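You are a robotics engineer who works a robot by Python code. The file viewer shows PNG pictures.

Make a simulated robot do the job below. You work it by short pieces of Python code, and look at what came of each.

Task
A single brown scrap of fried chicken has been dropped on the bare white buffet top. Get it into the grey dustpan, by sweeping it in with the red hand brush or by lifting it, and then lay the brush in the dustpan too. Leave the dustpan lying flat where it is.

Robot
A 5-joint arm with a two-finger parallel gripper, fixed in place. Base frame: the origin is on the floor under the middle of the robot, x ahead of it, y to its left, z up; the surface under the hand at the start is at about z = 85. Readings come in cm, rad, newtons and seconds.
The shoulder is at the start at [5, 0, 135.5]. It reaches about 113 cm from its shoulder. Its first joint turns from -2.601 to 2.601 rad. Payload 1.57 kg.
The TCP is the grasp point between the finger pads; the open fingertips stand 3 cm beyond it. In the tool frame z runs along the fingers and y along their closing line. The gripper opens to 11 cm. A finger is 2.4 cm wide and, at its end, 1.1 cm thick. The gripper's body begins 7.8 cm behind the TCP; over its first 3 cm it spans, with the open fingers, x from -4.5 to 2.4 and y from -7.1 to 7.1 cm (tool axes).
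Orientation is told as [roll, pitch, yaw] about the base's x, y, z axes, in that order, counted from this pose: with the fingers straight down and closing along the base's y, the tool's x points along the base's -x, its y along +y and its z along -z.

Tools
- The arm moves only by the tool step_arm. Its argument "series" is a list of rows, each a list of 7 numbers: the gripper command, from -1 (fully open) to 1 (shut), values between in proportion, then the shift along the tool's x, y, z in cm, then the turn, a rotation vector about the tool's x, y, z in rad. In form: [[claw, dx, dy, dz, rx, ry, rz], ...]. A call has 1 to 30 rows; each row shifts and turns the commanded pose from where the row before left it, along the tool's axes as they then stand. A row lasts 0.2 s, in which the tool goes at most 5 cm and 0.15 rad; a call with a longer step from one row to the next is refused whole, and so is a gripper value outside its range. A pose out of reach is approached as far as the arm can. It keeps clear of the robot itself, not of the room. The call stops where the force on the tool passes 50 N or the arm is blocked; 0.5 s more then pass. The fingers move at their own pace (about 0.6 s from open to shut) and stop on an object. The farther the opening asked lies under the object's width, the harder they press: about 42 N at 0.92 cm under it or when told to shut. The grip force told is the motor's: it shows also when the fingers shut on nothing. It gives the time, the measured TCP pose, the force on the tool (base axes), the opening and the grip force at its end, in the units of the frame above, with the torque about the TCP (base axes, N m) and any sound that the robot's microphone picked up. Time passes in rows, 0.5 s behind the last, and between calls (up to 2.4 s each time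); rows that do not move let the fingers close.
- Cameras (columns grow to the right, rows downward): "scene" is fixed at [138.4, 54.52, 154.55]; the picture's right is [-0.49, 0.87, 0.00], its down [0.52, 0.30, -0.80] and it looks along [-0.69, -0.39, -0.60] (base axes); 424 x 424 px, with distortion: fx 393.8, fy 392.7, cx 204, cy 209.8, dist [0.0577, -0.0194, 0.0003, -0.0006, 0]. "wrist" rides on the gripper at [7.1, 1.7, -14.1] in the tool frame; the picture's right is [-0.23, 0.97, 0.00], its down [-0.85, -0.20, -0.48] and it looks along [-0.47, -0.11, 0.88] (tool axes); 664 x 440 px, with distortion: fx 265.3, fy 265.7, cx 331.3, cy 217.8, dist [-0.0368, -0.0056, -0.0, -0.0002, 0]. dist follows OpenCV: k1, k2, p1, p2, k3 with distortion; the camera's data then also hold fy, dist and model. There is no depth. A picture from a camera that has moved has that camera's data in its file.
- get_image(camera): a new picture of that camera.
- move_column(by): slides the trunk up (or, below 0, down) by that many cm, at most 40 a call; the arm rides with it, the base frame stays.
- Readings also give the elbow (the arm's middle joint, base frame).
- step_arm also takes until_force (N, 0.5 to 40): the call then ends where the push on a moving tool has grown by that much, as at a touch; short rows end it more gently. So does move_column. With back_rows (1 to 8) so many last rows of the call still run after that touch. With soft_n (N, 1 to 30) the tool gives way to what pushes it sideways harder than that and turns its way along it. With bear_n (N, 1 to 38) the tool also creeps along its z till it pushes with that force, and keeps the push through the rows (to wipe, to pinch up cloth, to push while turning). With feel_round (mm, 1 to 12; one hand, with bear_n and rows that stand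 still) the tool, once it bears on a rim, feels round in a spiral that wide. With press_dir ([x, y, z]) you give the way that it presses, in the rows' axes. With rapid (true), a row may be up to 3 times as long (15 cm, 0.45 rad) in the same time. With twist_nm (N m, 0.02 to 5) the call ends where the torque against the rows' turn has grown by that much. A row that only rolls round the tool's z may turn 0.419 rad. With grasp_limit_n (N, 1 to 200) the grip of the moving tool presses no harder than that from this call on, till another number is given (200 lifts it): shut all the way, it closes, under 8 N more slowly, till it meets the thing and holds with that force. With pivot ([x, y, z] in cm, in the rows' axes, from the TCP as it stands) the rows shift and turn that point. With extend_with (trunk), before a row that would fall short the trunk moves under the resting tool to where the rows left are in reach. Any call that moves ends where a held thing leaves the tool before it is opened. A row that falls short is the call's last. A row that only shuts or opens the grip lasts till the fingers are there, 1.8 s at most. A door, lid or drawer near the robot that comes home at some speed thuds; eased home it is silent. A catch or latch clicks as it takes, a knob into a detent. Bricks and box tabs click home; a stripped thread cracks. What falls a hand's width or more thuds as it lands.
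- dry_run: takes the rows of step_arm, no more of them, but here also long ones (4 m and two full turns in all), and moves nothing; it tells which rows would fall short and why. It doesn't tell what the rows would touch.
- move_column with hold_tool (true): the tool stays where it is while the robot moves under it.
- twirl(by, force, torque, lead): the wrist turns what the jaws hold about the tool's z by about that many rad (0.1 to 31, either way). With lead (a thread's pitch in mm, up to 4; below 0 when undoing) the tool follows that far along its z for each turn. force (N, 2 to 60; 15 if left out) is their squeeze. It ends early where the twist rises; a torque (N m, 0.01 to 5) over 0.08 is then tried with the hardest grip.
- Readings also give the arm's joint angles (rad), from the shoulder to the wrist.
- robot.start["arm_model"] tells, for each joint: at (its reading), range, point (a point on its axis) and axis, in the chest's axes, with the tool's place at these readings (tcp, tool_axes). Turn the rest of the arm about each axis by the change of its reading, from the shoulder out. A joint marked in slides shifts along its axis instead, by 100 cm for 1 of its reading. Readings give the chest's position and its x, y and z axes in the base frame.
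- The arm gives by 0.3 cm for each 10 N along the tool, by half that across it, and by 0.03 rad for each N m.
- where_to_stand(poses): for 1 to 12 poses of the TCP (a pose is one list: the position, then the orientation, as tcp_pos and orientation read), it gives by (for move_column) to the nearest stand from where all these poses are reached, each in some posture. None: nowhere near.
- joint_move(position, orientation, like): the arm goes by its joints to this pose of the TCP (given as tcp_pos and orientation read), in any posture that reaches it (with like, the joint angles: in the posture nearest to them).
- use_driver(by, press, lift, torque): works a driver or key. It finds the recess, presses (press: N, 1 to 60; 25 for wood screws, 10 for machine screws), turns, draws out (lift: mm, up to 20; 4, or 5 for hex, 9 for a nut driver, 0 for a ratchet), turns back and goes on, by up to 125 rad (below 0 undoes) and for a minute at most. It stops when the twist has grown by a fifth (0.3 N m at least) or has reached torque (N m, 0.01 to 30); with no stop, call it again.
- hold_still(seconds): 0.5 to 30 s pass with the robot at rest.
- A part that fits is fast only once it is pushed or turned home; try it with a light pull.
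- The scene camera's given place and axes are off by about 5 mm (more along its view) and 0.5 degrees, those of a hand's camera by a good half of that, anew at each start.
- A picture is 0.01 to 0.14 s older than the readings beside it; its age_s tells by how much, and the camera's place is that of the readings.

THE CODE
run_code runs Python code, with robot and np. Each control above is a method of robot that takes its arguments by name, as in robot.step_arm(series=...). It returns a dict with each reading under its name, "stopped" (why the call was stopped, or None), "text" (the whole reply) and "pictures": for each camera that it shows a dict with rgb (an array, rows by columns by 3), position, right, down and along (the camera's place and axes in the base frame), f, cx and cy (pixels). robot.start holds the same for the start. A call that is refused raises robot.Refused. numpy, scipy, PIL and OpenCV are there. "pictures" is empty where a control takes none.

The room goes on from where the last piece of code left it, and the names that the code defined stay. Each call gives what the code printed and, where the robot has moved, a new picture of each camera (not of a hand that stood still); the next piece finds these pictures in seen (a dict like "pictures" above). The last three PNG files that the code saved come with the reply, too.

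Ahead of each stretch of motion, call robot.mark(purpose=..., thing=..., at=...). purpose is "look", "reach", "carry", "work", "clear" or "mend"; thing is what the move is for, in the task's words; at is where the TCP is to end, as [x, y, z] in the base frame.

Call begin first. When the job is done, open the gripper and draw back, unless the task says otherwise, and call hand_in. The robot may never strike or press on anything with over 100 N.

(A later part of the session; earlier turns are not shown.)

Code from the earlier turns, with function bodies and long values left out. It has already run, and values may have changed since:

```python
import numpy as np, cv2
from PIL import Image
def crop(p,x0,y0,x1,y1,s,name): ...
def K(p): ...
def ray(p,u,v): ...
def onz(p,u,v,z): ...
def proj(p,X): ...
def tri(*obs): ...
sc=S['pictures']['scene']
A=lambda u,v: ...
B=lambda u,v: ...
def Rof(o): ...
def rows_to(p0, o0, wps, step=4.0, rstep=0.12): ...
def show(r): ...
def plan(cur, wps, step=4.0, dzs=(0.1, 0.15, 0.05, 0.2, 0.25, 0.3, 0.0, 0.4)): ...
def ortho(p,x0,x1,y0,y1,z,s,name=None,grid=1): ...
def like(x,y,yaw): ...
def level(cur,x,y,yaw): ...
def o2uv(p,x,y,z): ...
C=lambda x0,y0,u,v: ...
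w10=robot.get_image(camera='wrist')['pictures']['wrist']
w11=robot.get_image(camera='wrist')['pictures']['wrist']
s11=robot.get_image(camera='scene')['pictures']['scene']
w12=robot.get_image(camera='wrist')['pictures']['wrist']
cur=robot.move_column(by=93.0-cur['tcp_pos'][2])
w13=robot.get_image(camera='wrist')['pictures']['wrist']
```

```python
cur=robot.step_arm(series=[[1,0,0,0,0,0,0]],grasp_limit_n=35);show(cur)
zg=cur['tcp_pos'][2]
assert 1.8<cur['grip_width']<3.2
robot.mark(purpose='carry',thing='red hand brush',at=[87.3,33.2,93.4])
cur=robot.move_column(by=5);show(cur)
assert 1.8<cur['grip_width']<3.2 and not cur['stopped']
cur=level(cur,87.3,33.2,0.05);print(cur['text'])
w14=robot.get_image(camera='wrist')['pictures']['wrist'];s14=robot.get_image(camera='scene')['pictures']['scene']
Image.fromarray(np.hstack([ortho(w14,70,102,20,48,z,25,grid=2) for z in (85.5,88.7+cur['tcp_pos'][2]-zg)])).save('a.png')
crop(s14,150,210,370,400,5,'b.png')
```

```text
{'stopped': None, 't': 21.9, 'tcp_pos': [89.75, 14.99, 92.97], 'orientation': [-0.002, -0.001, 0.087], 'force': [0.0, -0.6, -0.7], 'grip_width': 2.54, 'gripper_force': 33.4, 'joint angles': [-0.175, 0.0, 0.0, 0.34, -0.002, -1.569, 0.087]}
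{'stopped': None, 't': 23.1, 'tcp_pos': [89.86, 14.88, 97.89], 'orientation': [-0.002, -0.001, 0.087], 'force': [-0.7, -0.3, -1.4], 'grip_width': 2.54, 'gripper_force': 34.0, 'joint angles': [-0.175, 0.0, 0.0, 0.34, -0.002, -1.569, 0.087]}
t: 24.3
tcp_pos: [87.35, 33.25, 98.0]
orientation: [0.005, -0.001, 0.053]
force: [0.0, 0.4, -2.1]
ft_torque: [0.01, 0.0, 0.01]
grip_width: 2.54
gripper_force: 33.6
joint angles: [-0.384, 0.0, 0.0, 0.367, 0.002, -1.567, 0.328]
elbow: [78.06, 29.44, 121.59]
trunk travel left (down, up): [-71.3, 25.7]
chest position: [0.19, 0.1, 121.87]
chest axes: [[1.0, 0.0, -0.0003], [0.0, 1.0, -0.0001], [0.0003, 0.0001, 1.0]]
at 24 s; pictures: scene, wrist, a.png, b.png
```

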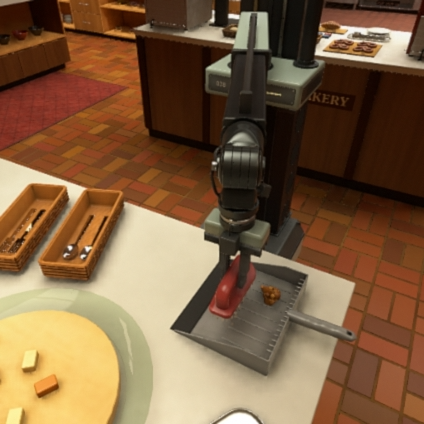

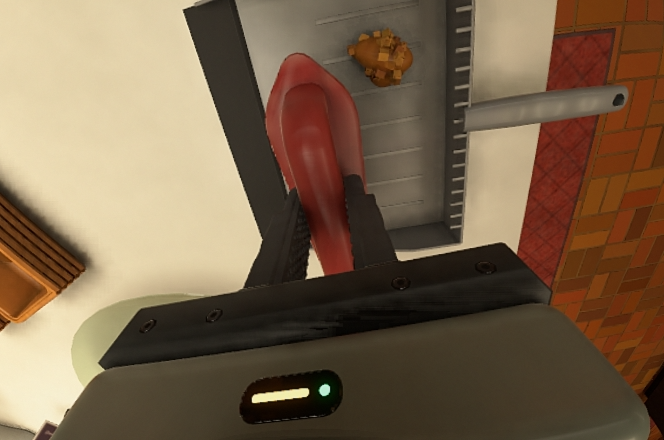

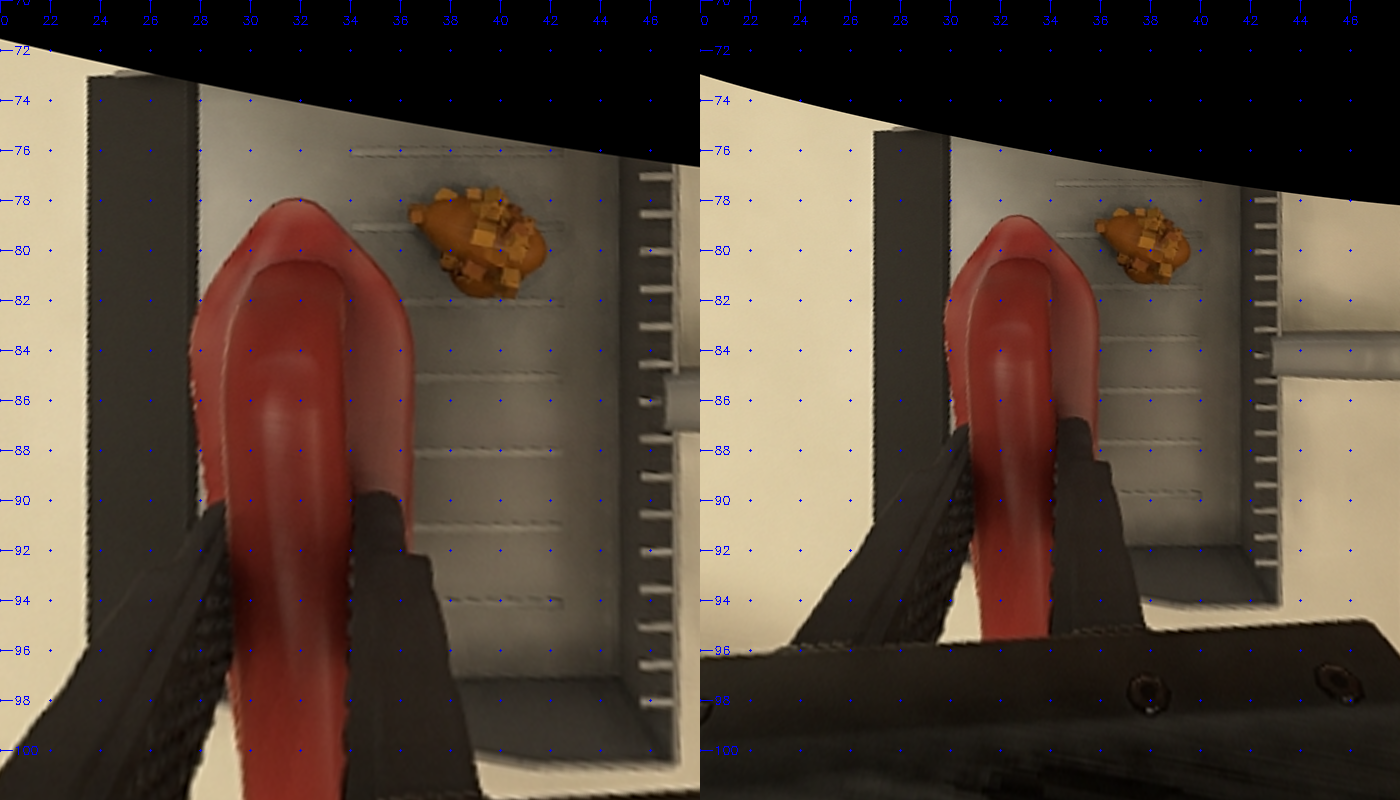

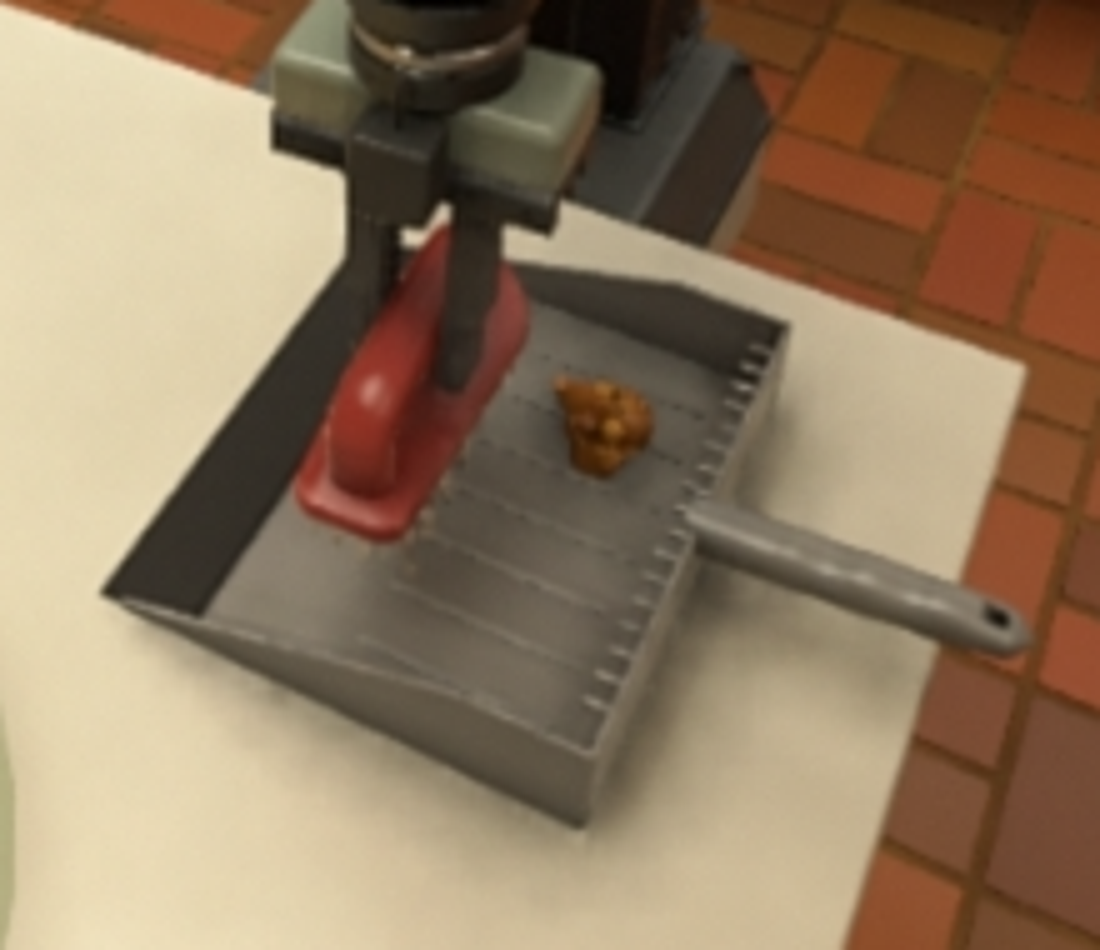

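```python
cur=robot.move_column(by=zg-0.1-cur['tcp_pos'][2],until_force=3);print(cur['text'])
```

```text
t: 27.9
tcp_pos: [87.32, 33.05, 93.5]
orientation: [0.005, -0.003, 0.053]
force: [-1.5, 0.0, -0.8]
ft_torque: [-0.01, -0.02, 0.03]
grip_width: 2.52
gripper_force: 33.7
joint angles: [-0.382, 0.0, 0.0, 0.367, 0.002, -1.567, 0.328]
elbow: [77.83, 29.35, 117.18]
trunk travel left (down, up): [-66.7, 30.3]
chest position: [-0.04, -0.05, 117.3]
chest axes: [[1.0, 0.0, 0.0001], [0.0, 1.0, 0.0], [-0.0001, 0.0, 1.0]]
stopped: the force on the tool changed by as much as was asked; the commanded pose is now the measured one
at 28 s; pictures: scene, wrist
```

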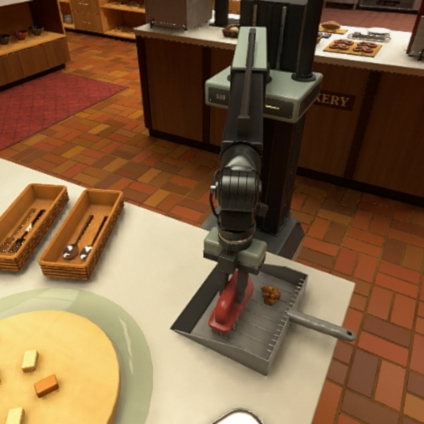

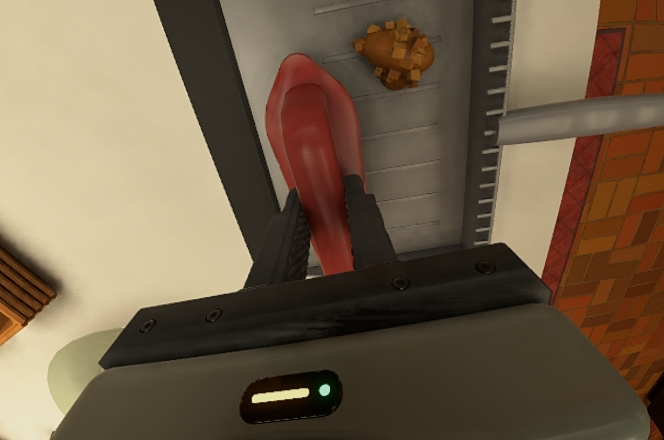

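```python
robot.mark(purpose='clear',thing='red hand brush',at=[87.3,33.1,110])
cur=robot.step_arm(series=[[-0.6,0,0,0,0,0,0]]);show(cur)
assert cur['grip_width']>7
cur=robot.move_column(by=110-cur['tcp_pos'][2]);print(cur['text'])
w15=robot.get_image(camera='wrist')['pictures']['wrist'];s15=robot.get_image(camera='scene')['pictures']['scene']
Image.fromarray(np.hstack([ortho(w15,70,102,20,48,z,25,grid=2) for z in (85.2,89)])).save('a.png')
Image.fromarray(np.hstack([cv2.resize(p['rgb'][170:424,0:380],None,fx=2.5,fy=2.5,interpolation=cv2.INTER_CUBIC) for p in (sc,s15)])).save('b.png')
```

```text
{'stopped': None, 't': 29.1, 'tcp_pos': [87.3, 33.17, 93.39], 'orientation': [0.005, -0.001, 0.053], 'force': [-0.2, 0.4, -0.4], 'grip_width': 8.83, 'gripper_force': 0.1, 'joint angles': [-0.382, 0.0, 0.0, 0.367, 0.002, -1.567, 0.328]}
t: 31.3
tcp_pos: [87.33, 33.12, 110.03]
orientation: [0.005, -0.001, 0.053]
force: [0.0, 0.0, 0.5]
ft_torque: [-0.03, 0.01, -0.02]
grip_width: 8.83
gripper_force: 0.2
joint angles: [-0.382, 0.0, 0.0, 0.367, 0.002, -1.567, 0.328]
elbow: [78.03, 29.4, 133.83]
trunk travel left (down, up): [-83.4, 13.6]
chest position: [0.03, 0.05, 133.99]
chest axes: [[1.0, 0.0, 0.0], [0.0, 1.0, 0.0], [0.0, 0.0, 1.0]]
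at 31 s; pictures: scene, wrist, a.png, b.png
```

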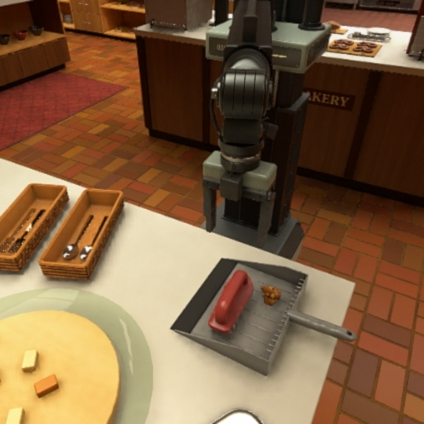

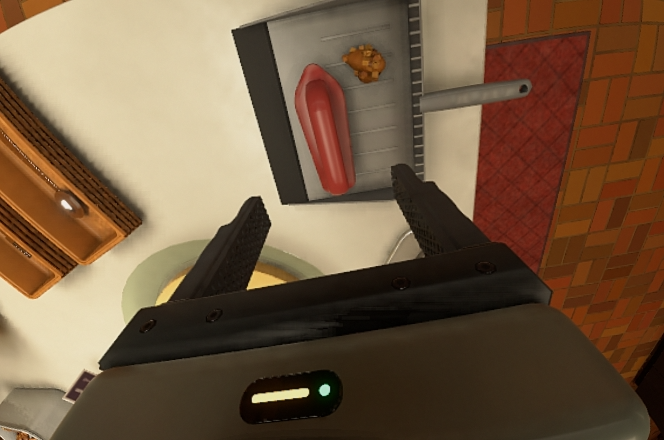

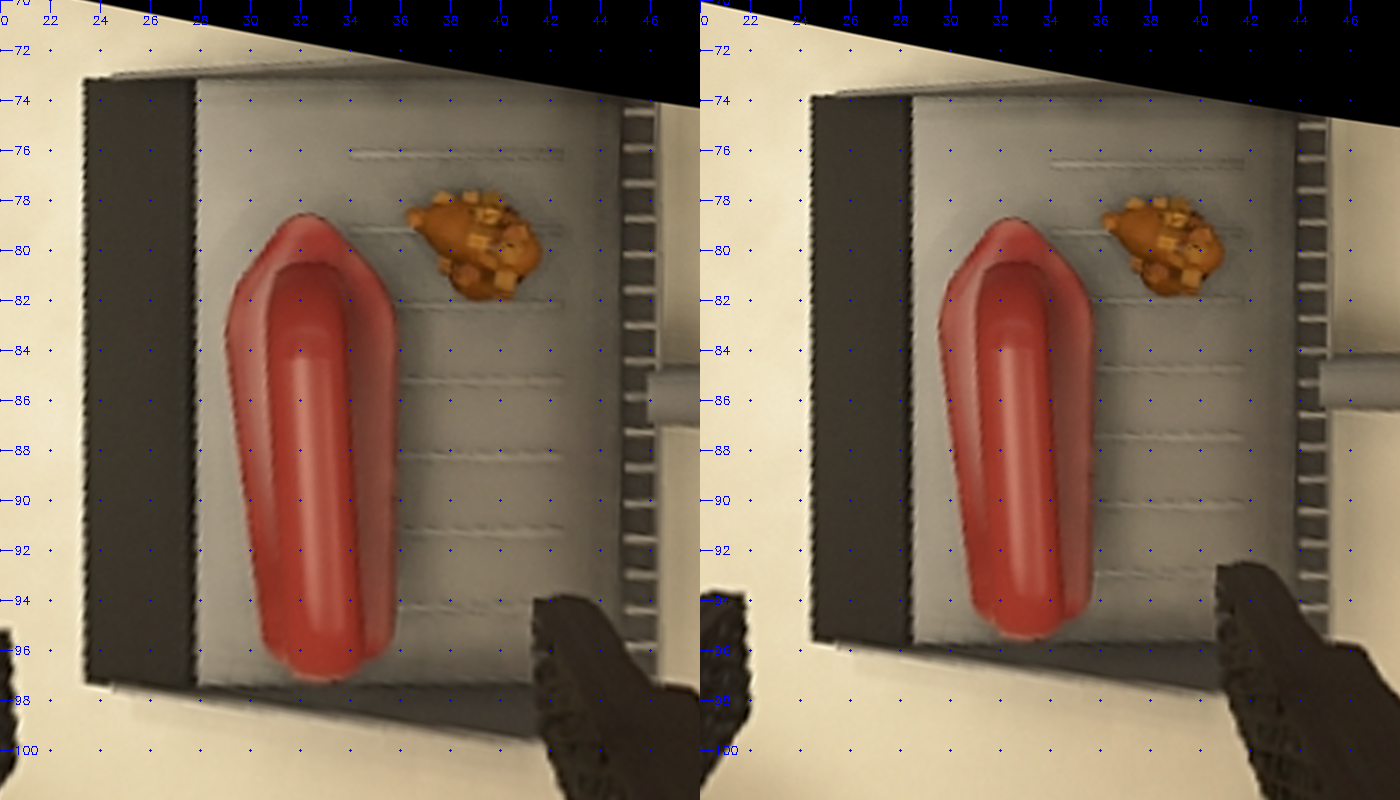

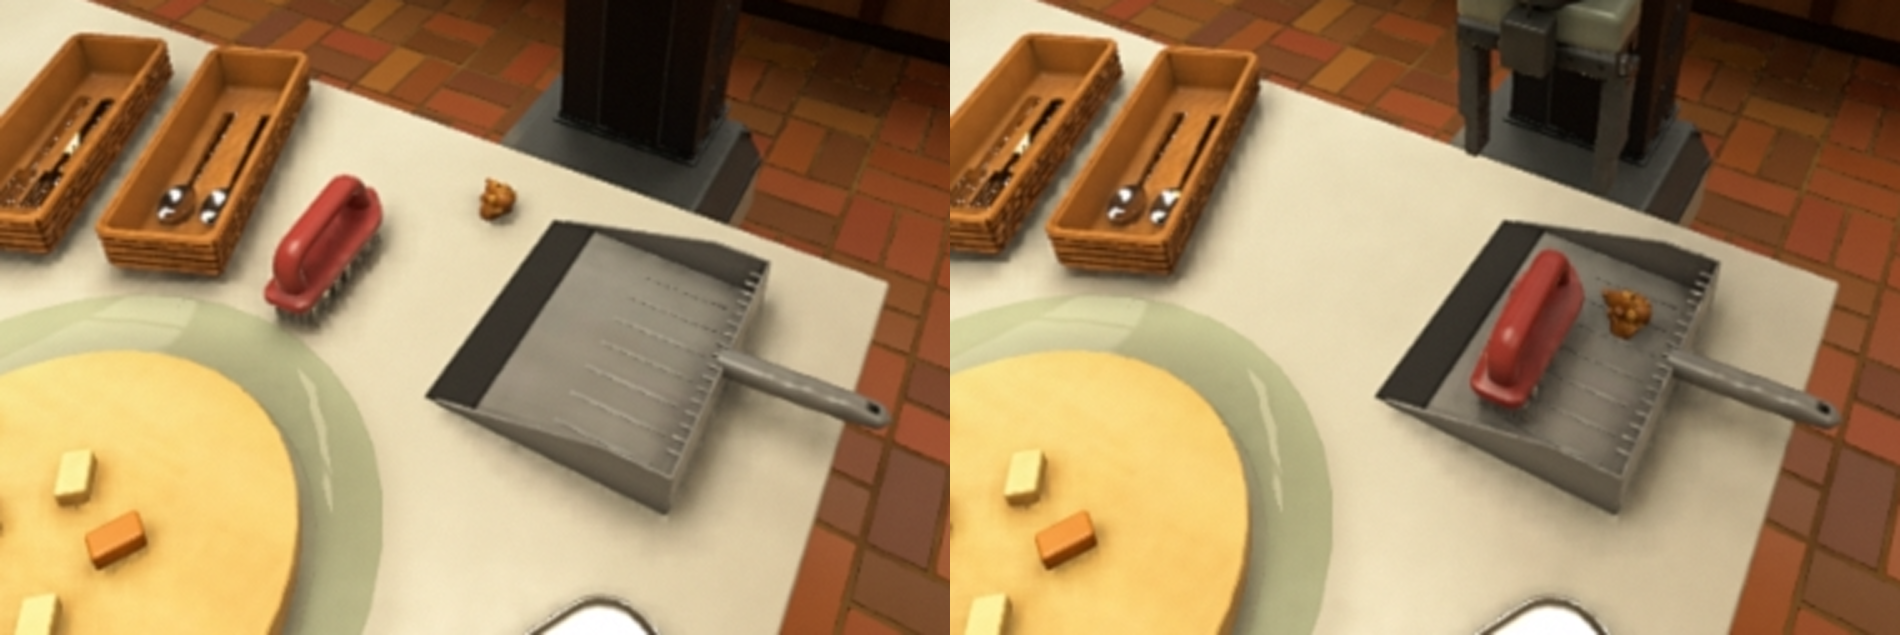

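Request:
hand_in()

```text
Handed in.
```

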